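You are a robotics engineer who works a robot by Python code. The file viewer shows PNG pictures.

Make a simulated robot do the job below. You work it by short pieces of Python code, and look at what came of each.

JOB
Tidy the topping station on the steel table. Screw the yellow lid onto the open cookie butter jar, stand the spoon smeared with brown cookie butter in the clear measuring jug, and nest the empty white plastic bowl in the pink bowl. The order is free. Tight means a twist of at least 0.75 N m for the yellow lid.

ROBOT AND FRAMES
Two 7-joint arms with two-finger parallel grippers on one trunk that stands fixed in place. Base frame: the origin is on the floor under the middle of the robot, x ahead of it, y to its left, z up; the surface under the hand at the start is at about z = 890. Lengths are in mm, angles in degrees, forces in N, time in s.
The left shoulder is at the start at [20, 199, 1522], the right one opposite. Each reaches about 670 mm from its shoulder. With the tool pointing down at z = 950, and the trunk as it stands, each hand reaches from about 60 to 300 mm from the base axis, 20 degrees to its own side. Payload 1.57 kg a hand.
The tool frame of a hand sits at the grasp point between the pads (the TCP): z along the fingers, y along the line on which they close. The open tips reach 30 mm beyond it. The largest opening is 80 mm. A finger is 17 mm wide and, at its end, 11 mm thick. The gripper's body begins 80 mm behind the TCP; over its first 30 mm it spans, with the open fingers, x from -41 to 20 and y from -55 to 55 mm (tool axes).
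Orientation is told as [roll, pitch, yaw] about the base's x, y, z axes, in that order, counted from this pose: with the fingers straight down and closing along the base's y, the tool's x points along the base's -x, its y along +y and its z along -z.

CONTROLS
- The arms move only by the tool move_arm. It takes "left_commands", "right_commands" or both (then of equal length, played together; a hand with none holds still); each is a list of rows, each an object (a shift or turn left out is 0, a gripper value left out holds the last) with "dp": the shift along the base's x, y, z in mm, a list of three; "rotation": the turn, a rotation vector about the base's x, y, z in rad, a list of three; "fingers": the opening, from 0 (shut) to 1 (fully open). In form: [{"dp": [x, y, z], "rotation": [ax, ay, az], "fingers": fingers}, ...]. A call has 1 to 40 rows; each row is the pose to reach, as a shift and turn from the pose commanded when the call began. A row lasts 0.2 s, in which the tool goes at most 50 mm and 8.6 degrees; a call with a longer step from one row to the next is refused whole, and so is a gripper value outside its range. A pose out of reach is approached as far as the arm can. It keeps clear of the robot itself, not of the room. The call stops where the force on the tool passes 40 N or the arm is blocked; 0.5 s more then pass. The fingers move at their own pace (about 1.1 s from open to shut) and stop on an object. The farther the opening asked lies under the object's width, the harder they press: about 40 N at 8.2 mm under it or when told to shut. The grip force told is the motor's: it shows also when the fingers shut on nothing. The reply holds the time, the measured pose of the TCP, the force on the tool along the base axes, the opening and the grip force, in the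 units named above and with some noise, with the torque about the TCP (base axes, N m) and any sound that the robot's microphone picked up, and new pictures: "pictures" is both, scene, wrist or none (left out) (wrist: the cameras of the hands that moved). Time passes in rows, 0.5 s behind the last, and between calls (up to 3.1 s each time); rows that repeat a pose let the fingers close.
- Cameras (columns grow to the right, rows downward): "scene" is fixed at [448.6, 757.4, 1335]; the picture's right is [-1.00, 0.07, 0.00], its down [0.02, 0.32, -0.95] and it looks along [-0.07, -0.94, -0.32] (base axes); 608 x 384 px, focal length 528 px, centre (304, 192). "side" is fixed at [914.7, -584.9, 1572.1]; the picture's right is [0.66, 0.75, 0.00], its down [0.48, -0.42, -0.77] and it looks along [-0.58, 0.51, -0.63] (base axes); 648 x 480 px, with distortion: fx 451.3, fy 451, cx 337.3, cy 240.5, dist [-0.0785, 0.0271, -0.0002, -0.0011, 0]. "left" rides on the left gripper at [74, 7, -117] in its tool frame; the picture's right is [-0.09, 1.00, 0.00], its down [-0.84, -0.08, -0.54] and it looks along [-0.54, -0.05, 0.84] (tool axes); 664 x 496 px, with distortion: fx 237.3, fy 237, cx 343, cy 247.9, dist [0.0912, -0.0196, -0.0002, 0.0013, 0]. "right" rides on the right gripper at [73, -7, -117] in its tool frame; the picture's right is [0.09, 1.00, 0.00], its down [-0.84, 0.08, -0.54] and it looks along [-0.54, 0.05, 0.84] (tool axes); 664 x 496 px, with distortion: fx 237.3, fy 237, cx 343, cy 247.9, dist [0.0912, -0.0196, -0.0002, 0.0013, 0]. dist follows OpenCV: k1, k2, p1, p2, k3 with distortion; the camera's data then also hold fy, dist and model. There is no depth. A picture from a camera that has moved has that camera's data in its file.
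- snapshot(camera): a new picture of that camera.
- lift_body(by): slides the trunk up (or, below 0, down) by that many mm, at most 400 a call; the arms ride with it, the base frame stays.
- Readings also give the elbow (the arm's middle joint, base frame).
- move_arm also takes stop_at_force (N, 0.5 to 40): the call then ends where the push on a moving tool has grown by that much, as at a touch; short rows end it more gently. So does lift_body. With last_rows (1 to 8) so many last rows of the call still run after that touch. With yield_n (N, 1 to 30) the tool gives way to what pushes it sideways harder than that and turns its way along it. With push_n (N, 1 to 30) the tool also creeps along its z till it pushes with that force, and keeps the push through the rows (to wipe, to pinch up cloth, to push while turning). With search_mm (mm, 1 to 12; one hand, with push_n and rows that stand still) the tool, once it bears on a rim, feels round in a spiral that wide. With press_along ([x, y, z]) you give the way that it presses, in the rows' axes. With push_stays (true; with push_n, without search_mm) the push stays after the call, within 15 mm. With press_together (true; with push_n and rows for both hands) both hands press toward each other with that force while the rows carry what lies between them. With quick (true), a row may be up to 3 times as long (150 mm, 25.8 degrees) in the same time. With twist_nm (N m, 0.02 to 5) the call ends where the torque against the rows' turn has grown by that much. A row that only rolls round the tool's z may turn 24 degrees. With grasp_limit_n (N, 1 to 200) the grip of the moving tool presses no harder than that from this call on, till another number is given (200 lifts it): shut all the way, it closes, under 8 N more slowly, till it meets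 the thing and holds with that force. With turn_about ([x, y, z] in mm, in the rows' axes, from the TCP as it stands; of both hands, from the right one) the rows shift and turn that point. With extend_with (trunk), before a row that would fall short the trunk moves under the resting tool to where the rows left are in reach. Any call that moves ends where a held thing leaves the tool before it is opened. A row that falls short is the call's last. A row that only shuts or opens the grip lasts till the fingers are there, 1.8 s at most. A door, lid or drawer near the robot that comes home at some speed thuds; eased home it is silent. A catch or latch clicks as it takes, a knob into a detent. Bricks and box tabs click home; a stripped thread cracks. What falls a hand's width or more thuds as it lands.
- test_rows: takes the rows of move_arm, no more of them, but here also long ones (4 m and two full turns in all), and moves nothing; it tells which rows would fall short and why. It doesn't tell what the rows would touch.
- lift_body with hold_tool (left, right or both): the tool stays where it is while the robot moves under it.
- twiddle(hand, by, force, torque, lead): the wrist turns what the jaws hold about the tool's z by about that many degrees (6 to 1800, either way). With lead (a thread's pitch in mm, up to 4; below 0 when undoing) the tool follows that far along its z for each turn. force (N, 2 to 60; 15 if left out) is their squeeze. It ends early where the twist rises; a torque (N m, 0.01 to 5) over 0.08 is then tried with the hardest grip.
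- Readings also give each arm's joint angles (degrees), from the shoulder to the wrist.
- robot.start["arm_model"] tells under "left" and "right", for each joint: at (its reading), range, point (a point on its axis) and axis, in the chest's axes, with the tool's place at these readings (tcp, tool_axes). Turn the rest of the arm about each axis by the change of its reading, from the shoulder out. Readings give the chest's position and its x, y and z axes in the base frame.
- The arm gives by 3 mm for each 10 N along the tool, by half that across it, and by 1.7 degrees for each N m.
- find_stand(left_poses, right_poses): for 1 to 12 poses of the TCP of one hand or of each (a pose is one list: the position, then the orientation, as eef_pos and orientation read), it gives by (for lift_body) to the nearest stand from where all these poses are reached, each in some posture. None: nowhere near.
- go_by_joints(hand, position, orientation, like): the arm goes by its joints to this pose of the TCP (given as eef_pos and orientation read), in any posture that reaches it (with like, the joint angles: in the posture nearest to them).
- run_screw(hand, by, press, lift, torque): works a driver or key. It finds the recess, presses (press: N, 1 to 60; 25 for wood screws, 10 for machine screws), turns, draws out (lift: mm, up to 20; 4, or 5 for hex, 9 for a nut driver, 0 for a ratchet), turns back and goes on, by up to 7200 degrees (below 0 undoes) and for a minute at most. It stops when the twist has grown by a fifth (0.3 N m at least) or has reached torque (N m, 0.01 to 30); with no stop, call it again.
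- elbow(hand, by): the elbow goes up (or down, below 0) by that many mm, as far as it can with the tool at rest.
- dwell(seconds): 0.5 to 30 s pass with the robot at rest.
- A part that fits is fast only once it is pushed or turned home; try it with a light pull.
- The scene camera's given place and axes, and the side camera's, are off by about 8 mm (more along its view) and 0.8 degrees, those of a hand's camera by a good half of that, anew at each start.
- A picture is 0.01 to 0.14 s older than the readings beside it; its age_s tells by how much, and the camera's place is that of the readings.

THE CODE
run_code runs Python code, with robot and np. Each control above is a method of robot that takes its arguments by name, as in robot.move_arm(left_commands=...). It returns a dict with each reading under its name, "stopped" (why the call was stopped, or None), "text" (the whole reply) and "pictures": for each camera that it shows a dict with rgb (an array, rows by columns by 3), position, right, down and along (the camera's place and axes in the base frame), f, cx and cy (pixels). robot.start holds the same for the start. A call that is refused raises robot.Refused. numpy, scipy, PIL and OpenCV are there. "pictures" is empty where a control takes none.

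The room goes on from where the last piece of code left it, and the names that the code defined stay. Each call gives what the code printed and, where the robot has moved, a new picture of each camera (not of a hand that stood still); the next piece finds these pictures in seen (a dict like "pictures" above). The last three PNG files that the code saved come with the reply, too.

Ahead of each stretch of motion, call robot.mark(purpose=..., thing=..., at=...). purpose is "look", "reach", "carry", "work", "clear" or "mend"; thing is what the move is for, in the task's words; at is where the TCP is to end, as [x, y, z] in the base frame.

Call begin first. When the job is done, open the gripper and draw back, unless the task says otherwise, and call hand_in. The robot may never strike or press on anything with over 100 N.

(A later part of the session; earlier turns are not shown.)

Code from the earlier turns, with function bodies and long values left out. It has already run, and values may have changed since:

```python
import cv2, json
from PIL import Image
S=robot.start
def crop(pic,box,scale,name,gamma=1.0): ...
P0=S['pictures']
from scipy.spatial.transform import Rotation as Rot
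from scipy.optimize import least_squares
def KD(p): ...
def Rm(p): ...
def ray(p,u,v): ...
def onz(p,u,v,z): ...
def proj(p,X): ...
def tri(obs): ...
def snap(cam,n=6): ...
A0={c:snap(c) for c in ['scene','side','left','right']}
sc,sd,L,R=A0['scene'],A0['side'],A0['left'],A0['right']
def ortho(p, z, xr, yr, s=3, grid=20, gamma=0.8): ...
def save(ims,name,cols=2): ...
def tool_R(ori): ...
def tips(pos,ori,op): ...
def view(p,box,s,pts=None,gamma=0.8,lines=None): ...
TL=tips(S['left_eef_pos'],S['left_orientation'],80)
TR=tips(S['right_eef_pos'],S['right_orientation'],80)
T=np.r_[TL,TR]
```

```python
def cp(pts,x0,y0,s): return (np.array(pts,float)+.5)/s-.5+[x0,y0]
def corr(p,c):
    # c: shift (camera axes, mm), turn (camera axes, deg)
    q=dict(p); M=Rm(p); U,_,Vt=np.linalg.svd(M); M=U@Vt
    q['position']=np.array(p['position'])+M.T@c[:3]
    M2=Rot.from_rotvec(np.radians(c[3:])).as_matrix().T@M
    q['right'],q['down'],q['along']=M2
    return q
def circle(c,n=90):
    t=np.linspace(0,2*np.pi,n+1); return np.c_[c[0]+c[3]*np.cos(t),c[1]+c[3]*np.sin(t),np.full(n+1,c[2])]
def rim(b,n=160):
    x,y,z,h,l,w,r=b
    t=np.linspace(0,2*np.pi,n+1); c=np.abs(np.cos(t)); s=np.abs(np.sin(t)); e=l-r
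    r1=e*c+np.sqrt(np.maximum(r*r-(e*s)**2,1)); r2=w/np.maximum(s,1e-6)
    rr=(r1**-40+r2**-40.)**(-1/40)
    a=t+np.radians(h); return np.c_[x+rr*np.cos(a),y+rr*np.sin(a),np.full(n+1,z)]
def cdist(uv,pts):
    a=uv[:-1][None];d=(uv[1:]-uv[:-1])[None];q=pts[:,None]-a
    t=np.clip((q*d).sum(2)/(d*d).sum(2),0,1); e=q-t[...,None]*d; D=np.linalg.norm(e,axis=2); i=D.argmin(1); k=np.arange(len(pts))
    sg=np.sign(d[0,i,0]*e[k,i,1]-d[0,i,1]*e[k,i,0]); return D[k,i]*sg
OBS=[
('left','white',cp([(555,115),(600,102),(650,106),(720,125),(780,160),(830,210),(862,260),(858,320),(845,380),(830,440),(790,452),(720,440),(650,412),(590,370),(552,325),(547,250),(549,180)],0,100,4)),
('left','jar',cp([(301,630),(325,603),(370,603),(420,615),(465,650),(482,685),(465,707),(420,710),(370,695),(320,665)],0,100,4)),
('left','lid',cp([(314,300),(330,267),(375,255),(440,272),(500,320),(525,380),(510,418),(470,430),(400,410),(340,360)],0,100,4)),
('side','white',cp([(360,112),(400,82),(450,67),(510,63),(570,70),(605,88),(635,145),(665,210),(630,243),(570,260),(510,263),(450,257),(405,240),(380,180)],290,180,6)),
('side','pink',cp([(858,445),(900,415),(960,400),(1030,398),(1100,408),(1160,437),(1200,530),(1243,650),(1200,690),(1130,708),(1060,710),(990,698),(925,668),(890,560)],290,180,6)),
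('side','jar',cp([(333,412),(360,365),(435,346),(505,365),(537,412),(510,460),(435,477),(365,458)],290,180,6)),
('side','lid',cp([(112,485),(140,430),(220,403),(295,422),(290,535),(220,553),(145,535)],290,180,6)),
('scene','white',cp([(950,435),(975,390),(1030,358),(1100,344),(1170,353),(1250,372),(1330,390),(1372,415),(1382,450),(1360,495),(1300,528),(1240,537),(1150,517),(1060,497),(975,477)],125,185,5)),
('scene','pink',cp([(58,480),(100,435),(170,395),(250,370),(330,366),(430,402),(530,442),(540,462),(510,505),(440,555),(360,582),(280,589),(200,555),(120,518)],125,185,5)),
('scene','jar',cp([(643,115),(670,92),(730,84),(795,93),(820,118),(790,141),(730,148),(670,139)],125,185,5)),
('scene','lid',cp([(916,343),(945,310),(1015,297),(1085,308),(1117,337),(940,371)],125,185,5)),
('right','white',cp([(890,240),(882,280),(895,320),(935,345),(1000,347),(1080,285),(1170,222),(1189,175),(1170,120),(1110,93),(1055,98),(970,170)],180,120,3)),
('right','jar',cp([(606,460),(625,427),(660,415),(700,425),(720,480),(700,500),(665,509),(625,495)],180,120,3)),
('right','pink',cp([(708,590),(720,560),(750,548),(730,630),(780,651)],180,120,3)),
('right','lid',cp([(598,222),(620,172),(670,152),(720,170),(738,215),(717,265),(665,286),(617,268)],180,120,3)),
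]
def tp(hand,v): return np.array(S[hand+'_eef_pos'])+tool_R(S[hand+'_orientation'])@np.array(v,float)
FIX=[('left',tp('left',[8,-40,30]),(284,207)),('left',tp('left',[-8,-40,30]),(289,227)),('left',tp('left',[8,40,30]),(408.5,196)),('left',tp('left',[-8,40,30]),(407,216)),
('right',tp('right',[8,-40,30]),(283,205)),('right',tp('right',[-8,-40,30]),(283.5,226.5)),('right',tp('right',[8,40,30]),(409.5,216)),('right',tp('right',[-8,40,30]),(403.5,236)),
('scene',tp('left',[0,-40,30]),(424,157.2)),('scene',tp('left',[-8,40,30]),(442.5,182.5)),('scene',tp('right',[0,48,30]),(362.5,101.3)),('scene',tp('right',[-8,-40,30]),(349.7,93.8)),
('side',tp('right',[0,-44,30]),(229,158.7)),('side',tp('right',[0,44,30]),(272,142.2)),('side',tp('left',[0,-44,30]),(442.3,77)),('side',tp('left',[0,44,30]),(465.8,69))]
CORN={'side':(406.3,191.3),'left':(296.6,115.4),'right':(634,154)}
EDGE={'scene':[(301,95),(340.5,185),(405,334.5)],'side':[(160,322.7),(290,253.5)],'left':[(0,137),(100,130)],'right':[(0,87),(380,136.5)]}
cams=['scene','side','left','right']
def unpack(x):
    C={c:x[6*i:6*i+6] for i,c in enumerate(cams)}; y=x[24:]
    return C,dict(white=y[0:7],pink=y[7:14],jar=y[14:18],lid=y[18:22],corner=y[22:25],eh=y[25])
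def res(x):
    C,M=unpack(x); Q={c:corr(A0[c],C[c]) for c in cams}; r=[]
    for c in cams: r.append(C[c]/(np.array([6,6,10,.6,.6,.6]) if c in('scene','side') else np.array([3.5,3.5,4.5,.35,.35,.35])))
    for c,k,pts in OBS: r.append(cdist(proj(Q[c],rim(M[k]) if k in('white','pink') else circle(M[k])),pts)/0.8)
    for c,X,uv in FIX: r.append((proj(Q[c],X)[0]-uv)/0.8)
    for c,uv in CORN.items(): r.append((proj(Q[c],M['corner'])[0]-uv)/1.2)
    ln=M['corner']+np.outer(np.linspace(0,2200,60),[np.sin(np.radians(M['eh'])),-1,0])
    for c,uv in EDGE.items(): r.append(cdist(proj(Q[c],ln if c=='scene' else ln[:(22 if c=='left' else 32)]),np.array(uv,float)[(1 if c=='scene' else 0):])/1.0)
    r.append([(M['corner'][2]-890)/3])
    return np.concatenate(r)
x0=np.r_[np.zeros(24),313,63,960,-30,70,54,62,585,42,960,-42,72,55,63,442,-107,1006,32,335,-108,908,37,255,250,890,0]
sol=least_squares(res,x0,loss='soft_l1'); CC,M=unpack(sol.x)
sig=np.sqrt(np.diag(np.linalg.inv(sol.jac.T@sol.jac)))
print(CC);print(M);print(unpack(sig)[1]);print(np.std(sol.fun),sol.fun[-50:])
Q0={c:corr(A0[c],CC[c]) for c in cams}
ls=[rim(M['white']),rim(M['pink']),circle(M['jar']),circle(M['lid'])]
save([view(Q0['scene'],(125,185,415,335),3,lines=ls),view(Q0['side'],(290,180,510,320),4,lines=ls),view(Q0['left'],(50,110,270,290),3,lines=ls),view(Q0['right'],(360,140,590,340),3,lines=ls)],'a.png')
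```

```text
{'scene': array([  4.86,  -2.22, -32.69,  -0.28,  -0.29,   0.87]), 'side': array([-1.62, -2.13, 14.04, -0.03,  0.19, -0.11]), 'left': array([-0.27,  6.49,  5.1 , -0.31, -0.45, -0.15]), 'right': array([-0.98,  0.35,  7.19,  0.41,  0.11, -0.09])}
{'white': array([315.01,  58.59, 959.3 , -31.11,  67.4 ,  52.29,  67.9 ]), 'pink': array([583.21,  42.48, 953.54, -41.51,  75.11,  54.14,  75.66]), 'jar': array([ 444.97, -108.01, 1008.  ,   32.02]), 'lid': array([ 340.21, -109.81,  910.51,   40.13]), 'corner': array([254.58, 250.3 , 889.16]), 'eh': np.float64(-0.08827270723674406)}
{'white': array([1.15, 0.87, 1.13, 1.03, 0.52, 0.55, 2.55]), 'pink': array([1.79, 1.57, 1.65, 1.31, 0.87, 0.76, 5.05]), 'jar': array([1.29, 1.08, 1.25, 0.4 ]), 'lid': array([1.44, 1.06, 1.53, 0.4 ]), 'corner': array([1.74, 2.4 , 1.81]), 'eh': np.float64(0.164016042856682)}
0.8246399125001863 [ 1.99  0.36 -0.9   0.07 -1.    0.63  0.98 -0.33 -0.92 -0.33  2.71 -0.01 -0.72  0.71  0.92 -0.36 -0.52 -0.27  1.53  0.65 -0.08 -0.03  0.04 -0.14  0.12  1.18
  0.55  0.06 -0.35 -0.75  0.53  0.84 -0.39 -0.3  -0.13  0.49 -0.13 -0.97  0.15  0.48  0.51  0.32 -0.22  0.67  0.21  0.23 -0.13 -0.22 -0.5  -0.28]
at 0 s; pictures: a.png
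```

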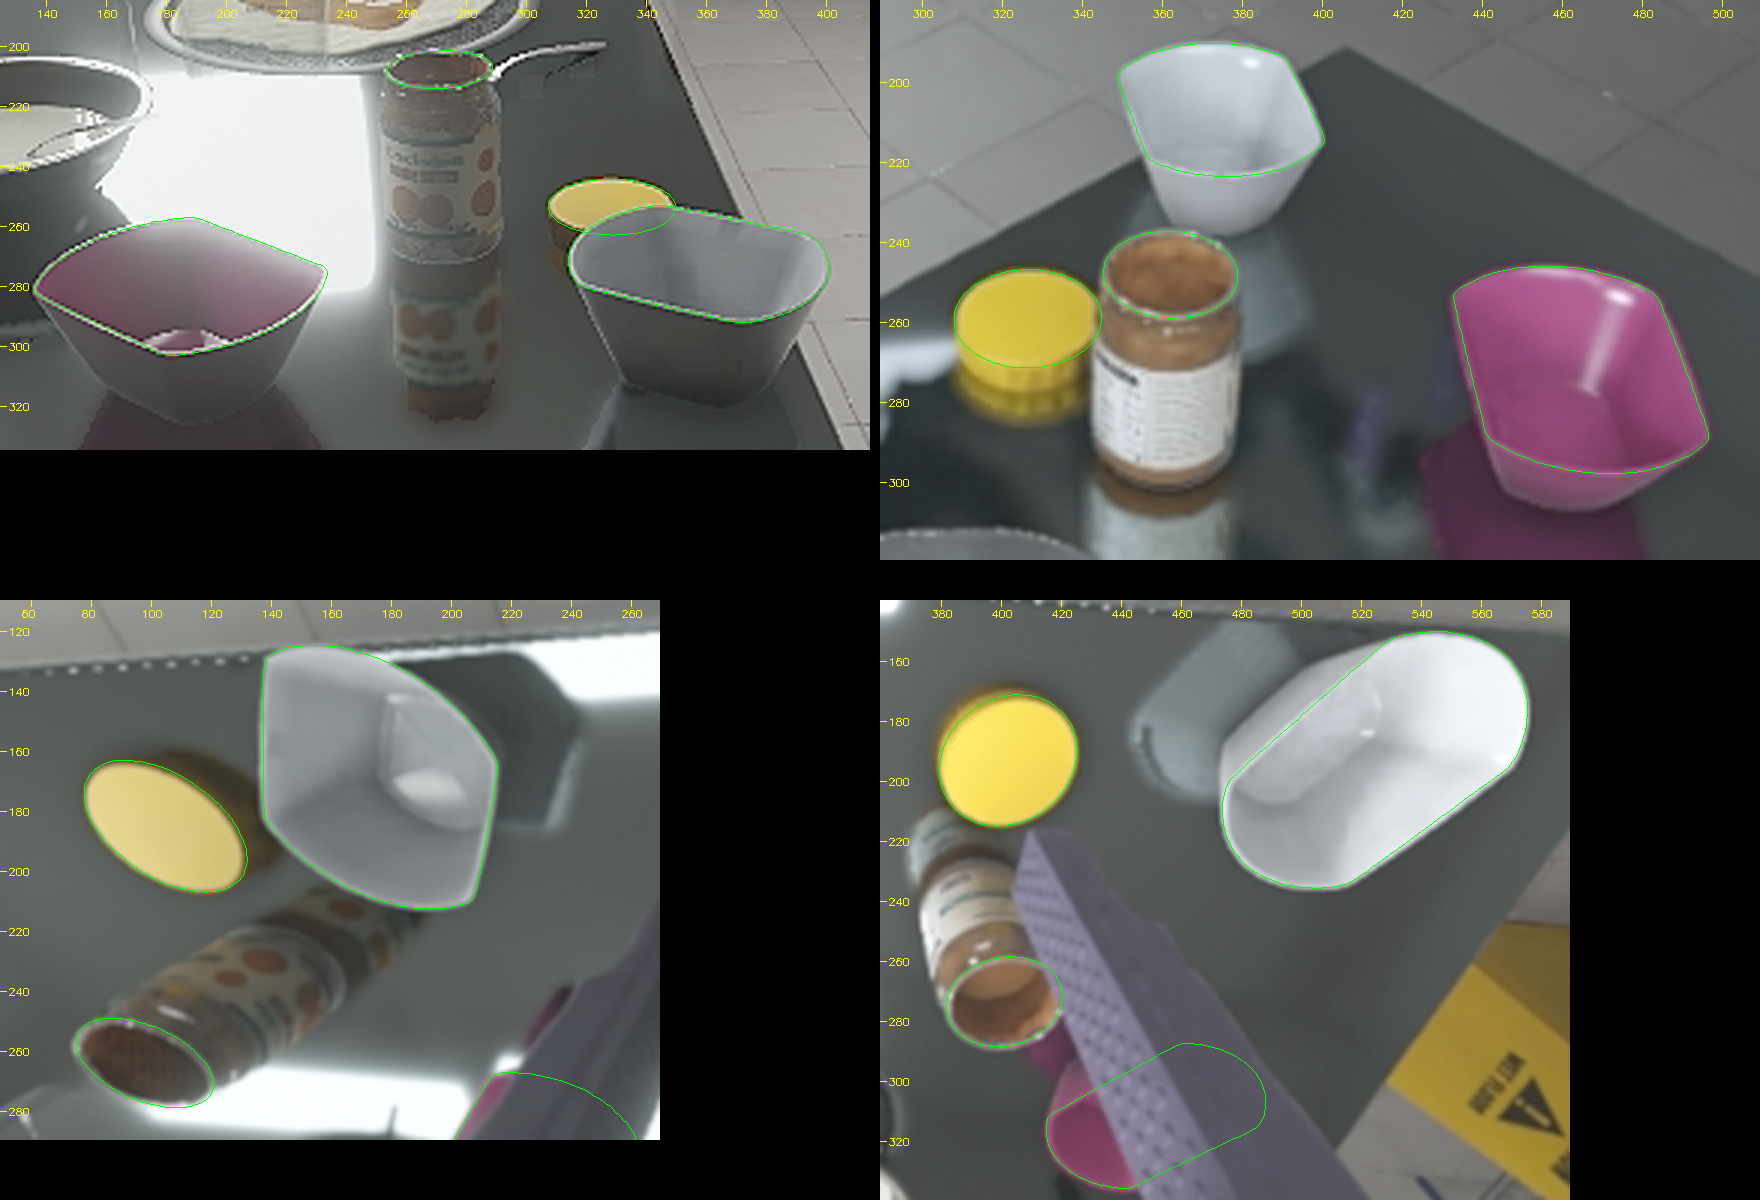

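```python
sc,sd,L,R=[Q0[c] for c in cams]
save([view(sd,(165,320,275,375),8),view(R,(190,140,290,230),6,gamma=1.3),view(sc,(280,185,340,220),12),view(sc,(150,140,260,230),6)],'a.png')
save([view(sd,(260,300,380,440),7,gamma=0.7),view(L,(0,250,130,390),6,gamma=0.8)],'b.png')
save([view(P0['side'],(60,0,340,180),4),view(P0['scene'],(330,0,540,120),4)],'c.png',1)
```

```text
at 0 s; pictures: a.png, b.png, c.png
```

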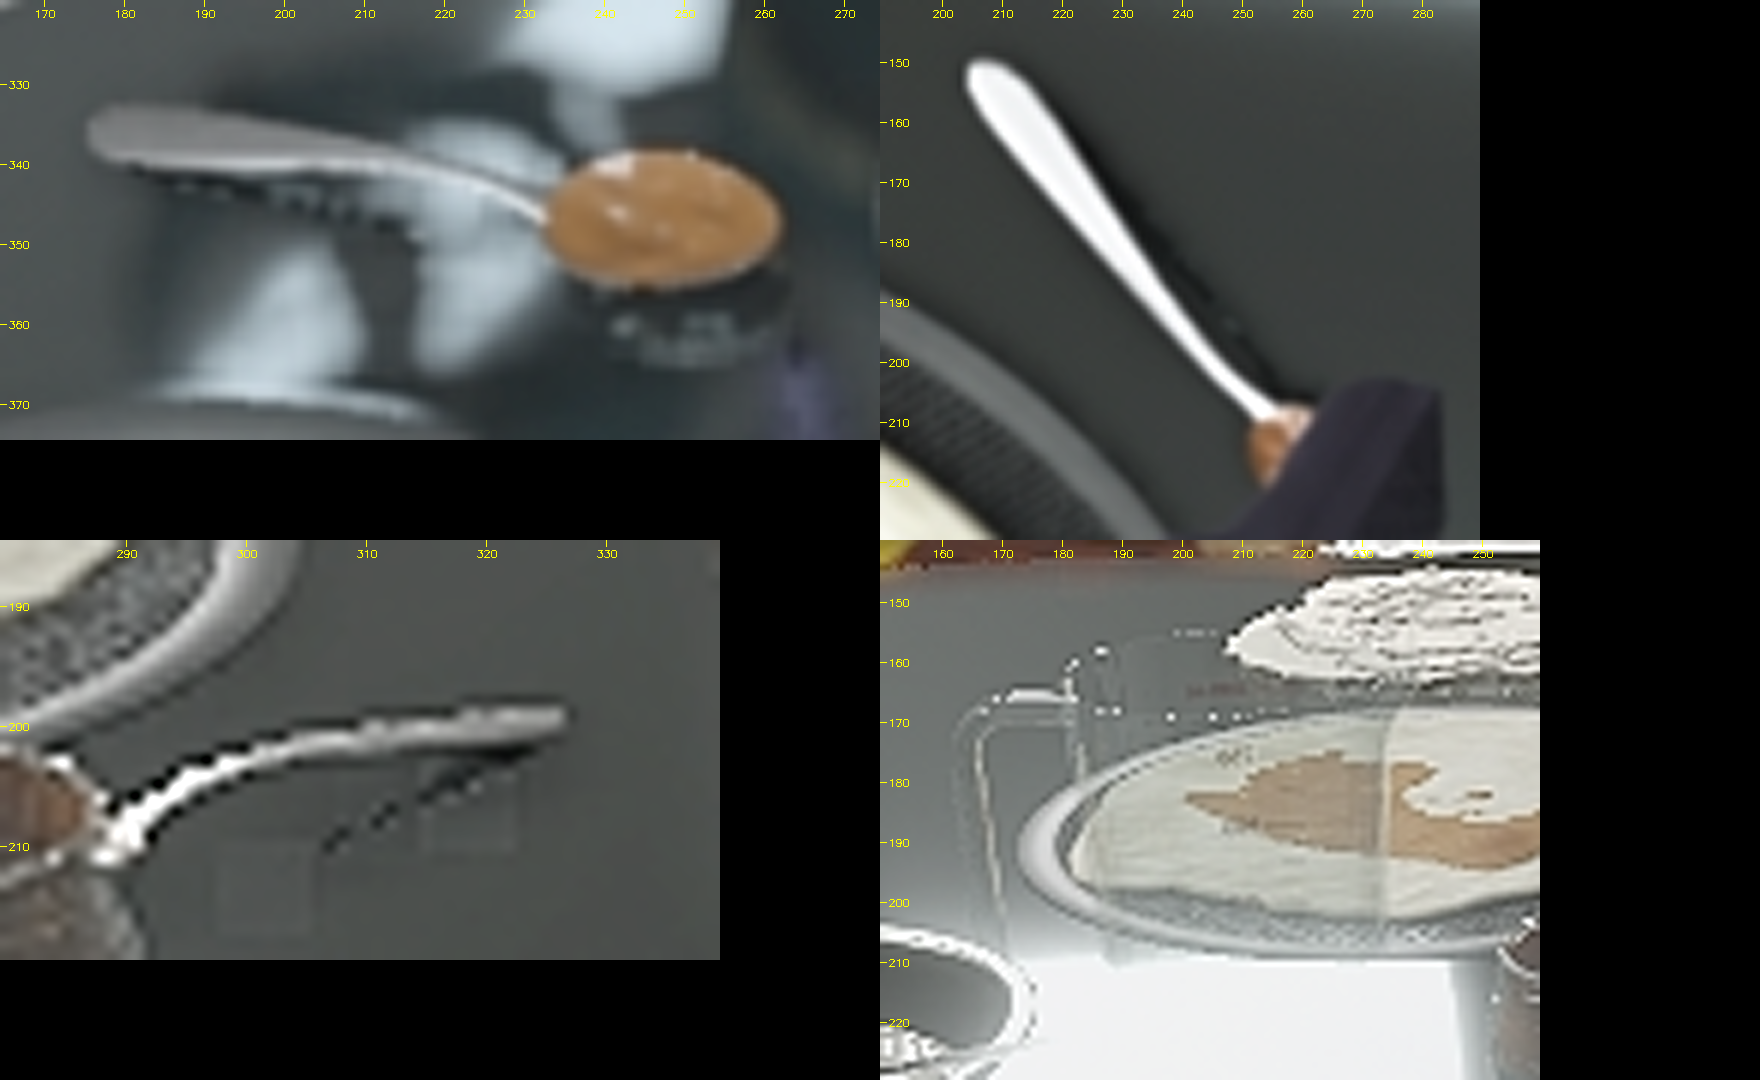

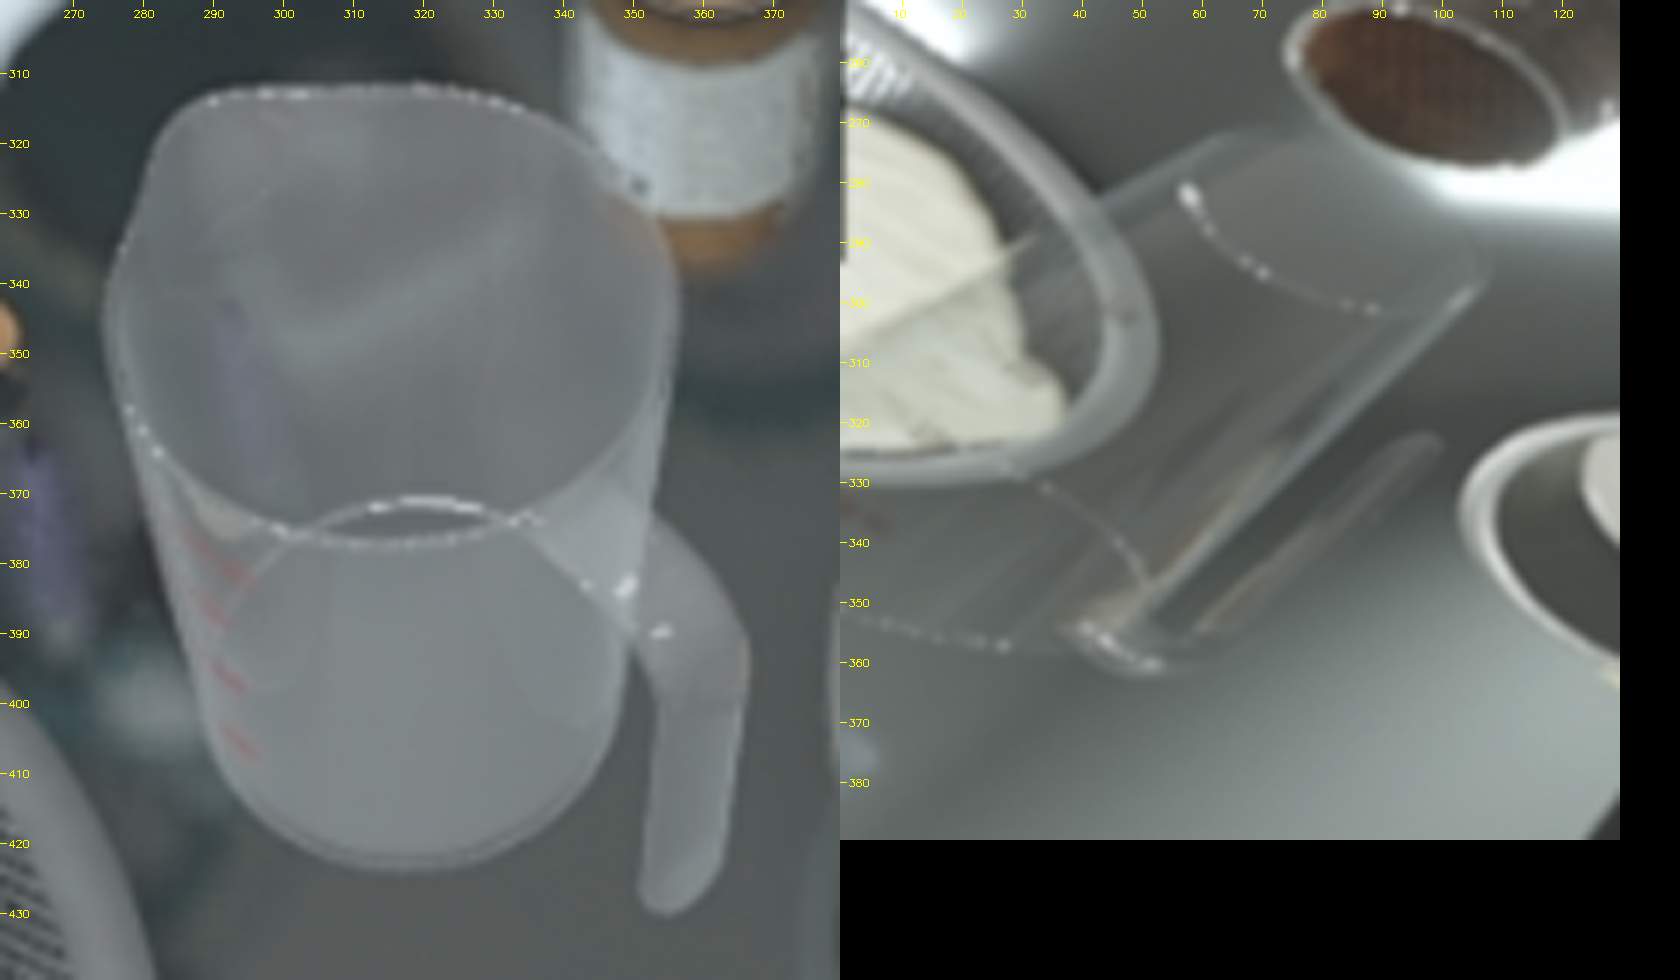

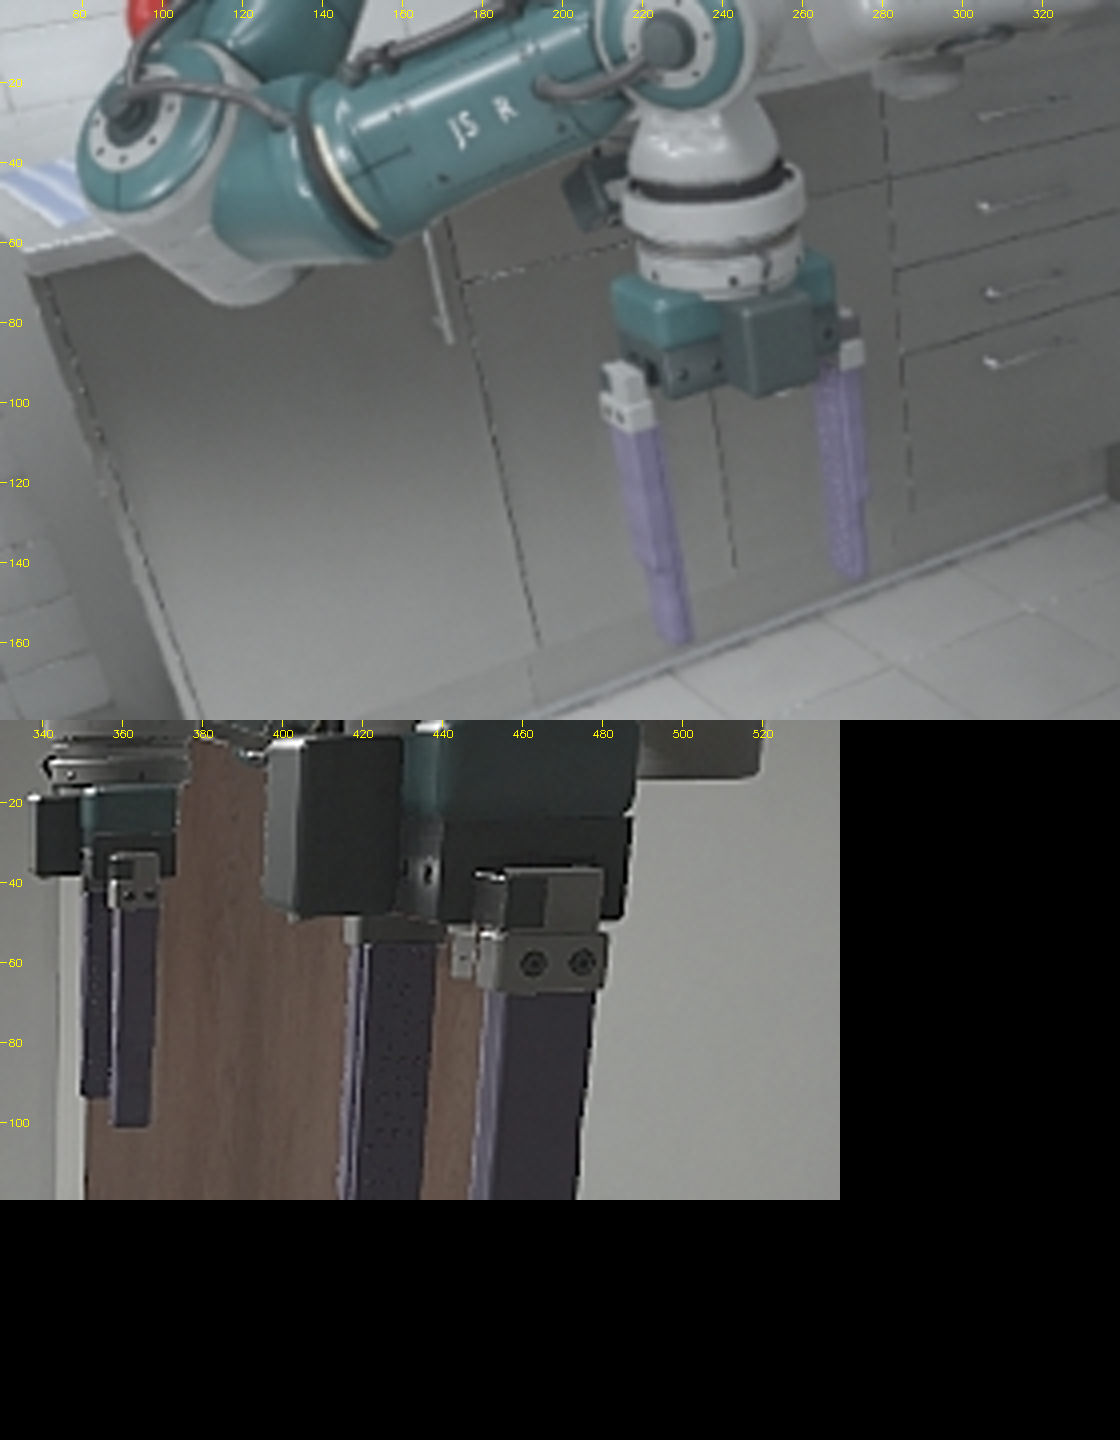

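```python
print('spoon end',tri([(sc,326.3,199.2),(sd,175.5,336),(R,205.3,150.3)]))
print('spoon neck',tri([(sc,288.5,210.5),(sd,233,346.7),(R,255,209)]))
print('spoon tip',tri([(sd,262,347.3),(L,21.5,243.5)]),onz(sd,262,347.3,903))
def fitcircle(obs,c0,fixz=None):
    def f(c):
        cc=c if fixz is None else [c[0],c[1],fixz,c[3]]
        return np.concatenate([cdist(proj(p,circle(cc,240)),np.array(pts,float)) for p,pts in obs])
    s=least_squares(f,c0,loss='soft_l1',f_scale=0.5); return s.x,np.std(s.fun)
print('jug top',fitcircle([(sd,[(275,345),(278,358),(282,364),(300,375.5),(315,377.3),(333,373.5),(347,363),(356,345),(352,330),(333,314),(320,312)]),(sc,[(181,163),(186.5,158),(200,155),(189,168),(198,169),(209,169),(230,165)]),(L,[(34,331),(45,339),(51,349),(27,357),(10,354)])],[580,-310,1030,57]))
print('jug bottom',fitcircle([(sd,[(288,402),(293,414),(305,422),(318,424),(332,420),(344,410),(349,396)])],[580,-310,890,50],890))
print('jug inner',fitcircle([(sd,[(293,386),(302,376),(313,372),(322,371),(335,375),(343,383)]),(L,[(58,282),(62,289),(70,295),(83,300),(89,301)])],[580,-310,895,50]))
print('steel',fitcircle([(sd,cp([(662,680),(690,590),(760,548),(850,540),(950,575),(1030,650),(1060,750),(1030,850),(950,892),(850,888),(750,835),(685,760)],160,170,3)),(R,cp([(333,680),(360,630),(430,605),(500,615),(555,655),(572,690)],180,120,3)),(L,cp([(420,940),(450,895),(520,880),(600,885),(440,990),(500,1035)],0,100,4))],[700,-180,950,100]))
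print('pan',[onz(R,u,v,898) for u,v in [(236,229),(210,200),(180,183),(130,170),(80,176)]])
for p,uvs in [(sc,[(252,240),(292.5,240)]),(sd,[(342.7,275),(379.3,275)])]:
    ds=[]
    for u,v in uvs:
        o,d=ray(p,u,v); n=np.cross(d,[0,0,1]); n/=np.linalg.norm(n); ds.append(n@(M['jar'][:3]-o))
    print('jar body',ds)
# bowl bottoms
print('white bottom in',[onz(L,u,v,893)-M['white'][:3] for u,v in cp([(718,168),(708,275),(750,325),(830,345),(780,178)],0,100,4)])
print('white bottom out',[onz(sc,u,v,890)-M['white'][:3] for u,v in cp([(1045,642),(1200,680),(1270,660)],125,185,5)])
print('pink bottom out',[onz(sc,u,v,890)-M['pink'][:3] for u,v in cp([(180,650),(310,710),(400,685),(455,635)],125,185,5)])
AM=S['arm_model']
def FK(h,q,chest=1521.6):
    m=AM[h]; T=np.eye(4); pts=[]
    for i in range(7):
        p=np.array(m['point'][i]); a=np.array(m['axis'][i]); a=a/np.linalg.norm(a)
        pts.append((T@np.r_[p,1])[:3])
        Rr=Rot.from_rotvec(a*np.radians(q[i]-m['at'][i])).as_matrix(); G=np.eye(4); G[:3,:3]=Rr; G[:3,3]=p-Rr@p; T=T@G
    off=np.array([0,0,chest])
    return (T@np.r_[m['tcp'],1])[:3]+off, T[:3,:3]@np.array(m['tool_axes']).T, np.array(pts)+off
for j4 in (2,10,20,30,40,60,90,120,144):
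    q=list(AM['left']['at']);q[3]=j4;p=FK('left',q)[2];print(j4,np.linalg.norm(p[5]-p[1]).round(1),end='; ')
```

```text
spoon end (array([ 305.22, -451.04,  893.07]), array([1.15, 1.32, 1.94]))
spoon neck (array([ 401.56, -381.92,  895.13]), array([2.19, 2.88, 1.94]))
spoon tip (array([ 443.87, -348.85,  908.77]), array([0.25, 0.25])) [ 440.09 -346.74  903.  ]
jug top (array([ 578.12, -330.48, 1037.94,   58.61]), np.float64(0.43388497277703525))
jug bottom (array([ 574.68, -327.76,  890.01,   51.44]), np.float64(0.3490767218448273))
jug inner (array([ 578.36, -329.18,  897.92,   46.36]), np.float64(0.21106703919142922))
steel (array([ 741.54, -213.85,  951.94,   99.39]), np.float64(1.4107705593004518))
pan [array([ 447.05, -420.48,  898.  ]), array([ 390.27, -457.62,  898.  ]), array([ 363.85, -501.31,  898.  ]), array([ 350.58, -574.69,  898.  ]), array([ 370.44, -657.09,  898.  ])]
jar body [np.float64(37.498856343668436), np.float64(-37.23609278644629)]
jar body [np.float64(36.25192568075329), np.float64(-36.98281276924797)]
white bottom in [array([-36.34, -15.74, -66.3 ]), array([  6.62, -42.15, -66.3 ]), array([ 30.09, -34.32, -66.3 ]), array([ 41.98,  -1.63, -66.3 ]), array([-30.9 ,   8.47, -66.3 ])]
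white bottom out [array([ 37.66,   5.71, -69.3 ]), array([ -7.3 ,  31.86, -69.3 ]), array([-31.1 ,  22.95, -69.3 ])]
pink bottom out [array([ 44.47,  -0.85, -63.54]), array([ -1.71,  37.46, -63.54]), array([-27.91,  26.31, -63.54]), array([-42.6 ,  -1.04, -63.54])]
2 460.9; 10 462.9; 20 462.2; 30 457.9; 40 450.3; 60 424.7; 90 362.5; 120 275.8; 144 192.7;
at 0 s; pictures: none, as the robot has not moved
```

```python
D0=np.diag([-1.,1,-1])
def Rz(a): return Rot.from_euler('z',a,degrees=True).as_matrix()
def Ry(a): return Rot.from_euler('y',a,degrees=True).as_matrix()
def Rt(head,tilt,roll=0):
    # fingers lean from straight down toward heading by tilt; roll is counterclockwise seen from behind the hand
    return Rz(head)@Ry(-tilt)@Rz(roll)@D0
def ori(Rr): return Rot.from_matrix(Rr@D0).as_euler('xyz',degrees=True)
def hd(a): return np.array([np.cos(np.radians(a)),np.sin(np.radians(a)),0])
def IK(h,p,Rr,q0,chest,w=0.02):
    rg=np.array(AM[h]['range']); q0=np.clip(np.array(q0,float),rg[:,0]+.5,rg[:,1]-.5)
    def f(q):
        a,b,_=FK(h,q,chest); return np.r_[a-p,np.degrees(Rot.from_matrix(b@Rr.T).as_rotvec())*3,w*(q-q0)]
    s=least_squares(f,q0,bounds=(rg[:,0],rg[:,1])); return s.x,np.linalg.norm(s.fun[:6])
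W=M['white'];Pk=M['pink'];J=M['jar']
Rw=Rt(-5.1,21); gw=W[:3]-67.3*hd(-5.1)+Rw[:,2]*(16-30)
Rp=Rt(-15.5,21); gp=np.r_[Pk[:2],W[2]+12]-67.3*hd(-15.5)+Rp[:,2]*(16-30)
Rh=Rt(-50,68); gh=np.r_[J[:2],950]-Rh[:,2]*10
Rs=Rt(37,25); gs=np.array([305.2,-451,895.5])+40*hd(37)-30*Rs[:,2]
Rj=Rt(-13,50,180); gj=np.array([577,-329,1024])+34*hd(-13)-30*Rj[:,2]
keys={'left':[(gw,Rw),(gp+[0,0,70],Rp),(gp,Rp),(gh-70*hd(-50),Rh),(gh,Rh)],
'right':[(gs,Rs),((gs+gj)/2+[0,0,150],Rt(0,30,90)),(gj+[0,0,170],Rj),(gj,Rj),(np.array([340,-110,922.]),Rt(130,0)),(np.array([445,-108,1060.]),Rt(130,0)),(np.array([445,-108,1024.]),Rt(130,0)),(np.array([445,-108,1024.]),Rt(0,0)),(np.array([445,-108,1024.]),Rt(-130,0))]}
for h in keys:
    q=S[h+'_joint angles']
    for p,Rr in keys[h]:
        q,e=IK(h,p,Rr,q,1285); print(h,p,ori(Rr),'q',q.round(0),round(e,2),'elbow',FK(h,q,1285)[2][3].round(0))
print(robot.find_stand(left_poses=[list(map(float,np.r_[p,ori(Rr)])) for p,Rr in keys['left']],right_poses=[list(map(float,np.r_[p,ori(Rr)])) for p,Rr in keys['right']]))
r=robot.snapshot(camera='side');print(r['text'])
```

```text
left [242.98  65.02 972.37] [  0.  -21.   -5.1] q [  28.   25.  -68.  134.   17. -111.   71.] 0.02 elbow [ 135.  276. 1088.]
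left [ 513.52   61.81 1054.37] [  0.  -21.  -15.5] q [ 69.   3. -49.  51.  41. -84.  19.] 0.06 elbow [ 250.  191. 1215.]
left [513.52  61.81 984.37] [  0.  -21.  -15.5] q [ 63.   0. -51.  41.  38. -71.  16.] 0.01 elbow [ 241.  179. 1193.]
left [394.02 -47.28 953.75] [  0. -68. -50.] q [ 23.  21. -58.  88.  26. -16.   5.] 0.02 elbow [ 123.  263. 1077.]
left [ 439.01 -100.9   953.75] [  0. -68. -50.] q [ 35.   7. -64.  65.  31. -11.   4.] 0.01 elbow [ 168.  204. 1095.]
right [ 327.02 -434.56  922.69] [  0. -25.  37.] q [  5.  53.   5.  68.  74. -72. -62.] 0.04 elbow [  58. -392. 1147.]
right [ 457.38 -383.02 1132.99] [-30.   0.  90.] q [ 52.  51. -18.  82.  54. -93. -85.] 0.02 elbow [ 157. -381. 1208.]
right [ 587.74 -331.48 1213.28] [  0.  50. 167.] q [  79.   34.  -44.   59.   38.  -71. -156.] 0.03 elbow [ 227. -319. 1262.]
right [ 587.74 -331.48 1043.28] [  0.  50. 167.] q [  58.   32.  -46.   53.   30.  -46. -148.] 0.01 elbow [ 209. -311. 1187.]
right [ 340. -110.  922.] [  0.   0. 130.] q [  36.   18.  -46.   89.   37. -102.  -86.] 0.02 elbow [ 172. -253. 1106.]
right [ 445. -108. 1060.] [  0.   0. 130.] q [  69.    5.  -42.   53.   43. -109.  -99.] 0.03 elbow [ 251. -202. 1217.]
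right [ 445. -108. 1024.] [  0.   0. 130.] q [  65.    5.  -43.   51.   42. -104. -100.] 0.0 elbow [ 246. -201. 1201.]
right [ 445. -108. 1024.] [0. 0. 0.] q [  59.   -5.  -19.   51.   15. -109.   19.] 0.02 elbow [ 237. -171. 1186.]
right [ 445. -108. 1024.] [   0.    0. -130.] q [  58.  -15.    4.   51.  -12. -109.  137.] 0.02 elbow [ 230. -138. 1185.]
{'stopped': None, 'text': 'by: None', 'by': None, 'pictures': {}}
taken
at 0 s; pictures: scene, side
```

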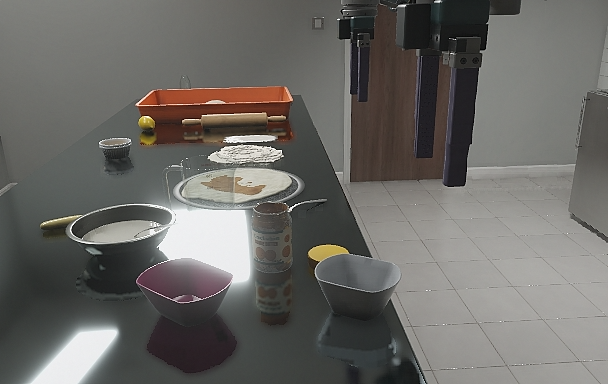

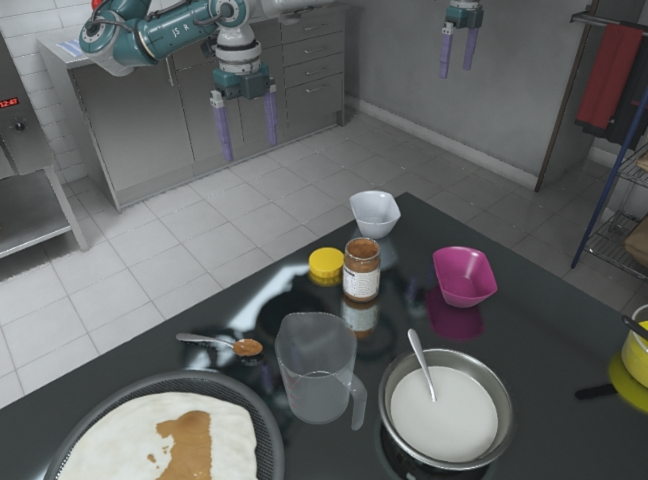

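```python
def pl(ks): return [list(map(float,np.r_[p,ori(Rr)])) for p,Rr in ks]
def fs(left=None,right=None):
    kw={}
    if left: kw['left_poses']=pl(left)
    if right: kw['right_poses']=pl(right)
    return robot.find_stand(**kw)['by']
for h in keys:
    for k in keys[h]: print(h,k[0],ori(k[1]),fs(**{h:[k]}))
    print(h,'all',fs(**{h:keys[h]}))
```

```text
left [242.98  65.02 972.37] [  0.  -21.   -5.1] -100.0
left [ 513.52   61.81 1054.37] [  0.  -21.  -15.5] -300.0
left [513.52  61.81 984.37] [  0.  -21.  -15.5] -300.0
left [394.02 -47.28 953.75] [  0. -68. -50.] -300.0
left [ 439.01 -100.9   953.75] [  0. -68. -50.] -400.0
left all None
right [ 327.02 -434.56  922.69] [  0. -25.  37.] -400.0
right [ 457.38 -383.02 1132.99] [-30.   0.  90.] -200.0
right [ 587.74 -331.48 1213.28] [  0.  50. 167.] -200.0
right [ 587.74 -331.48 1043.28] [  0.  50. 167.] -300.0
right [ 340. -110.  922.] [  0.   0. 130.] -300.0
right [ 445. -108. 1060.] [  0.   0. 130.] -200.0
right [ 445. -108. 1024.] [  0.   0. 130.] -300.0
right [ 445. -108. 1024.] [0. 0. 0.] -300.0
right [ 445. -108. 1024.] [   0.    0. -130.] -300.0
right all None
at 0 s; pictures: scene, side
```

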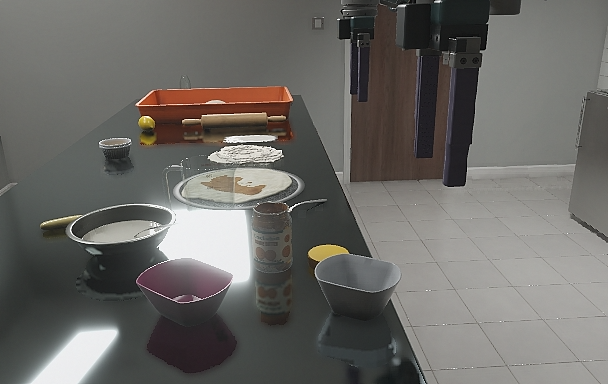

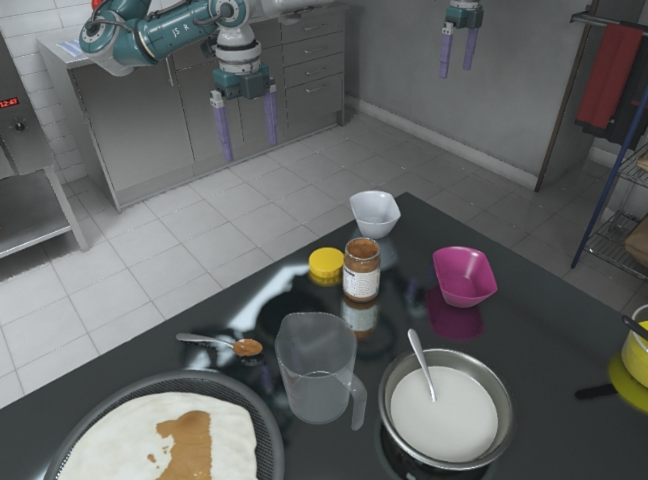

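```python
CUR={h:(np.array(S[h+'_eef_pos'],float),tool_R(S[h+'_orientation'])) for h in('left','right')}
def torows(h,poses,up=0):
    p0,R0=CUR[h]; rows=[]
    for k in poses:
        d={'dp':[float(v) for v in np.array(k[0])+[0,0,up]-p0],'rotation':[float(v) for v in Rot.from_matrix(k[1]@R0.T).as_rotvec()]}
        if len(k)>2 and k[2] is not None: d['fingers']=float(np.clip(k[2],0,1))
        rows.append(d)
    return rows
def test(h,poses,up=0):
    r=robot.test_rows(**{h+'_commands':torows(h,poses,up)}); return r
for up in (200,250,300):
    for h in keys:
        r=test(h,keys[h],up); print(up,h,r['text'])
print(r.keys())
```

```text
200 left left hand would fall short: row 1, 2 (row 1: the arm would meet the robot's body; short by 22.0 mm and 2.0 degrees; another posture of the arm reaches the last pose; with extend_with the robot looks for a place from which the rows are in reach)
200 right every row is in reach
250 left left hand would fall short: row 1, 2 (row 1: the arm would meet the robot's body; short by 23.0 mm and 2.0 degrees; another posture of the arm reaches the last pose; with extend_with the robot looks for a place from which the rows are in reach)
250 right every row is in reach
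300 left left hand would fall short: row 1 (row 1: the arm would meet the robot's body; short by 19.0 mm and 1.0 degrees; another posture of the arm reaches the last pose; with extend_with the robot looks for a place from which the rows are in reach)
300 right right hand would fall short: row 3 (row 3: the arm would meet the robot's body; short by 28.0 mm and 15.0 degrees; another posture of the arm reaches the last pose; with extend_with the robot looks for a place from which the rows are in reach)
dict_keys(['stopped', 'text', 'right hand would fall short', 'pictures'])
at 0 s; pictures: scene, side
```

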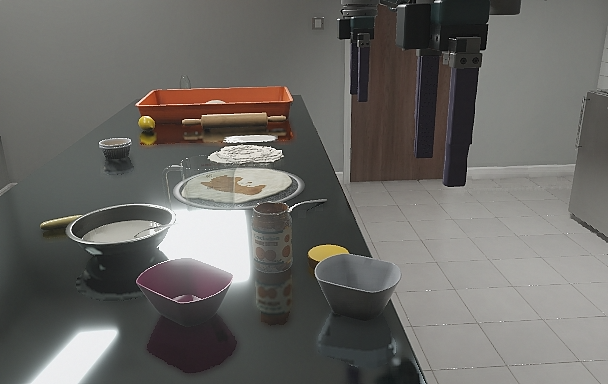

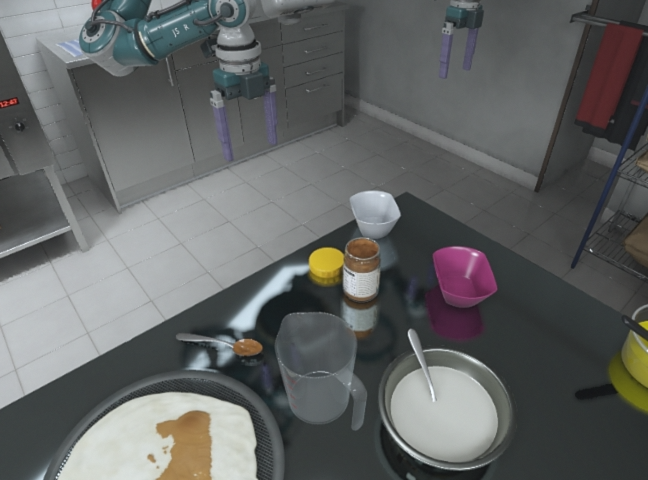

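```python
def bowlposes(dl,tilt,roll,depth=17):
    hw=W[3]+dl; hp=Pk[3]+dl
    Rw=Rt(hw,tilt,roll); gw=W[:3]-67.0*hd(hw)+Rw[:,2]*(depth-30)
    Rp=Rt(hp,tilt,roll); gp=np.r_[Pk[:2],W[2]+12]-67.0*hd(hp)+Rp[:,2]*(depth-30)
    return [(gw+[0,0,45],Rw),(gw,Rw),(gw+[25,0,60],Rw),(gp+[0,0,70],Rp),(gp,Rp)]
for up in (200,240,280):
  for dl in (26,15,5,-5):
    for roll in (-90,90):
        print(up,dl,roll,test('left',bowlposes(dl,21,roll),up)['text'][:130])
```

```text
200 26 -90 left hand would fall short: row 1, 2, 3 (row 1: the arm would meet the robot's body; short by 28.0 mm and 10.0 degrees; another po
200 26 90 left hand would fall short: row 1, 2, 3, 4 (row 1: the arm would meet the robot's body; short by 20.0 mm and 6.0 degrees; another 
200 15 -90 every row is in reach
200 15 90 every row is in reach
200 5 -90 left hand would fall short: row 5 (row 5: the arm is stretched; short by 31.0 mm and 0.0 degrees; the last pose is in reach with t
200 5 90 left hand would fall short: row 5 (row 5: the arm is stretched; short by 34.0 mm and 0.0 degrees; the last pose is in reach with t
200 -5 -90 left hand would fall short: row 4, 5 (row 4: the arm is stretched; short by 8.0 mm and 0.0 degrees; the last pose is in reach with
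200 -5 90 left hand would fall short: row 4, 5 (row 4: the arm is stretched; short by 8.0 mm and 0.0 degrees; the last pose is in reach with
240 26 -90 left hand would fall short: row 1, 2, 3 (row 1: the arm would meet the robot's body; short by 24.0 mm and 8.0 degrees; another pos
240 26 90 left hand would fall short: row 1, 2, 3, 4 (row 1: the arm would meet the robot's body; short by 71.0 mm and 23.0 degrees; another
240 15 -90 every row is in reach
240 15 90 left hand would fall short: row 1, 2, 3, 4 (row 1: the arm would meet the robot's body; short by 52.0 mm and 15.0 degrees; another
240 5 -90 every row is in reach
240 5 90 left hand would fall short: row 1, 2, 3, 4 (row 1: the arm would meet the robot's body; short by 34.0 mm and 9.0 degrees; another 
240 -5 -90 left hand would fall short: row 4, 5 (row 4: the arm is stretched; short by 4.0 mm and 0.0 degrees; no clear posture reaches the l
240 -5 90 left hand would fall short: row 1, 3, 4, 5 (row 1: the arm would meet the robot's body; short by 13.0 mm and 3.0 degrees; the last
280 26 -90 left hand would fall short: row 1, 2, 3 (row 1: the arm would meet the robot's body; short by 19.0 mm and 6.0 degrees; another pos
280 26 90 left hand would fall short: row 1, 2, 3, 4 (row 1: joint 4 at its end (1 is at the shoulder); short by 76.0 mm and 24.0 degrees; a
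280 15 -90 left hand would fall short: row 1 (row 1: joint 4 at its end (1 is at the shoulder); short by 74.0 mm and 31.0 degrees; another po
280 15 90 left hand would fall short: row 1, 2, 3, 4 (row 1: joint 4 at its end (1 is at the shoulder); short by 66.0 mm and 19.0 degrees; a
280 5 -90 left hand would fall short: row 1 (row 1: joint 4 at its end (1 is at the shoulder); short by 72.0 mm and 33.0 degrees; another po
280 5 90 left hand would fall short: row 1, 2, 3, 4 (row 1: joint 4 at its end (1 is at the shoulder); short by 48.0 mm and 12.0 degrees; a
280 -5 -90 left hand would fall short: row 1, 5 (row 1: joint 4 at its end (1 is at the shoulder); short by 54.0 mm and 28.0 degrees; the las
280 -5 90 left hand would fall short: row 1, 2, 3, 5 (row 1: joint 4 at its end (1 is at the shoulder); short by 20.0 mm and 5.0 degrees; th
at 0 s; pictures: scene, side
```

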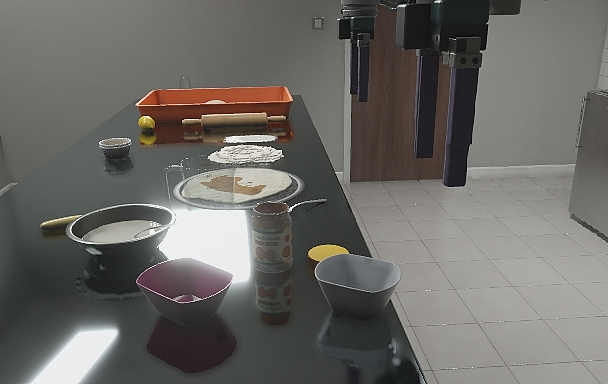

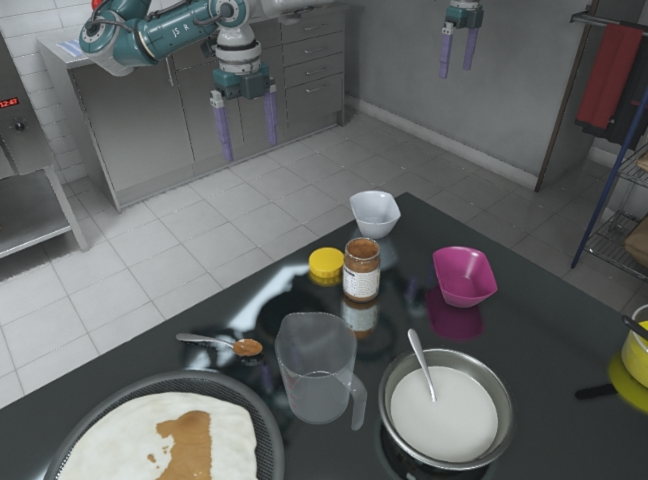

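```python
for up in (215,235):
  for head,tilt in((-50,75),(-60,75),(-50,65),(-60,65),(-45,80)):
    for roll in (-180,0):
        b=bowlposes(12,21,-90)
        Rh=Rt(head,tilt,roll); gh=np.r_[J[:2],(935 if roll else 960)]-Rh[:,2]*10
        ps=b+[(b[-1][0]+[-30,15,60],b[-1][1]),((b[-1][0]+gh-70*hd(head))/2+[-20,20,40],Rt((head-30)/2,(21+tilt)/2,(roll-90)/2)),(gh-70*hd(head),Rh),(gh,Rh)]
        q=S['left_joint angles']
        for p,Rr in ps: q,e=IK('left',p,Rr,q,1521.6-up)
        print(up,head,tilt,roll,q.round(0),test('left',ps,up)['text'][:150])
```

```text
215 -50 75 -180 [  33.   -2.  -62.   40.   -1.   15. -150.] every row is in reach
215 -50 75 0 [ 38.   6. -75.  54.  53.   8. -10.] every row is in reach
215 -60 75 -180 [  45.   -9.  -90.   14.   16.   36. -140.] left hand would fall short: row 7, 9 (row 7: the arm is stretched; short by 64.0 mm and 230.0 degrees; the last pose is in reach with the trunk moved 
215 -60 75 0 [  28.  -10.  -19.   42.   90.  -37. -100.] every row is in reach
215 -50 65 -180 [  41.    4.  -78.   53.   -0.   -4. -133.] every row is in reach
215 -50 65 0 [ 26.  -2. -42.  63.  45. -22. -33.] every row is in reach
215 -60 65 -180 [  53.    2. -101.   41.   23.   13. -137.] left hand would fall short: row 7, 8 (row 7: the arm is stretched; short by 61.0 mm and 223.0 degrees; another posture of the arm reaches the last pos
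215 -60 65 0 [ 31.  -2. -40.  54.  73. -30. -64.] every row is in reach
215 -45 80 -180 [  28.   -9.  -46.   32.   -6.   23. -160.] left hand would fall short: row 9 (row 9: the arm would meet the robot's body; short by 35.0 mm and 0.0 degrees; another posture of the arm reaches th
215 -45 80 0 [ 30.   1. -63.  50.  40.  13.  -9.] every row is in reach
235 -50 75 -180 [  33.    3.  -63.   52.   -4.    7. -145.] every row is in reach
235 -50 75 0 [ 33.   7. -64.  63.  62.  -1. -28.] every row is in reach
235 -60 75 -180 [  47.    3.  -88.   39.   18.   23. -144.] left hand would fall short: row 7 (row 7: the arm is stretched; short by 63.0 mm and 227.0 degrees; another posture of the arm reaches the last pose; 
235 -60 75 0 [ 26.  -6. -26.  53.  86. -35. -87.] every row is in reach
235 -50 65 -180 [  44.    8.  -81.   61.    1.   -9. -131.] every row is in reach
235 -50 65 0 [ 25.  -1. -41.  69.  39. -27. -26.] every row is in reach
235 -60 65 -180 [  56.    7. -100.   52.   26.    8. -139.] left hand would fall short: row 7, 8 (row 7: the arm is stretched; short by 61.0 mm and 220.0 degrees; another posture of the arm reaches the last pos
235 -60 65 0 [ 32.   1. -43.  61.  68. -31. -52.] every row is in reach
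235 -45 80 -180 [  51.    0. -114.   47.  -77.  -36.  -24.] left hand would fall short: row 9 (row 9: the arm would meet the robot's body; short by 9.0 mm and 0.0 degrees; another posture of the arm reaches the
235 -45 80 0 [ 27.   3. -57.  60.  44.   6. -18.] every row is in reach
at 0 s; pictures: scene, side
```

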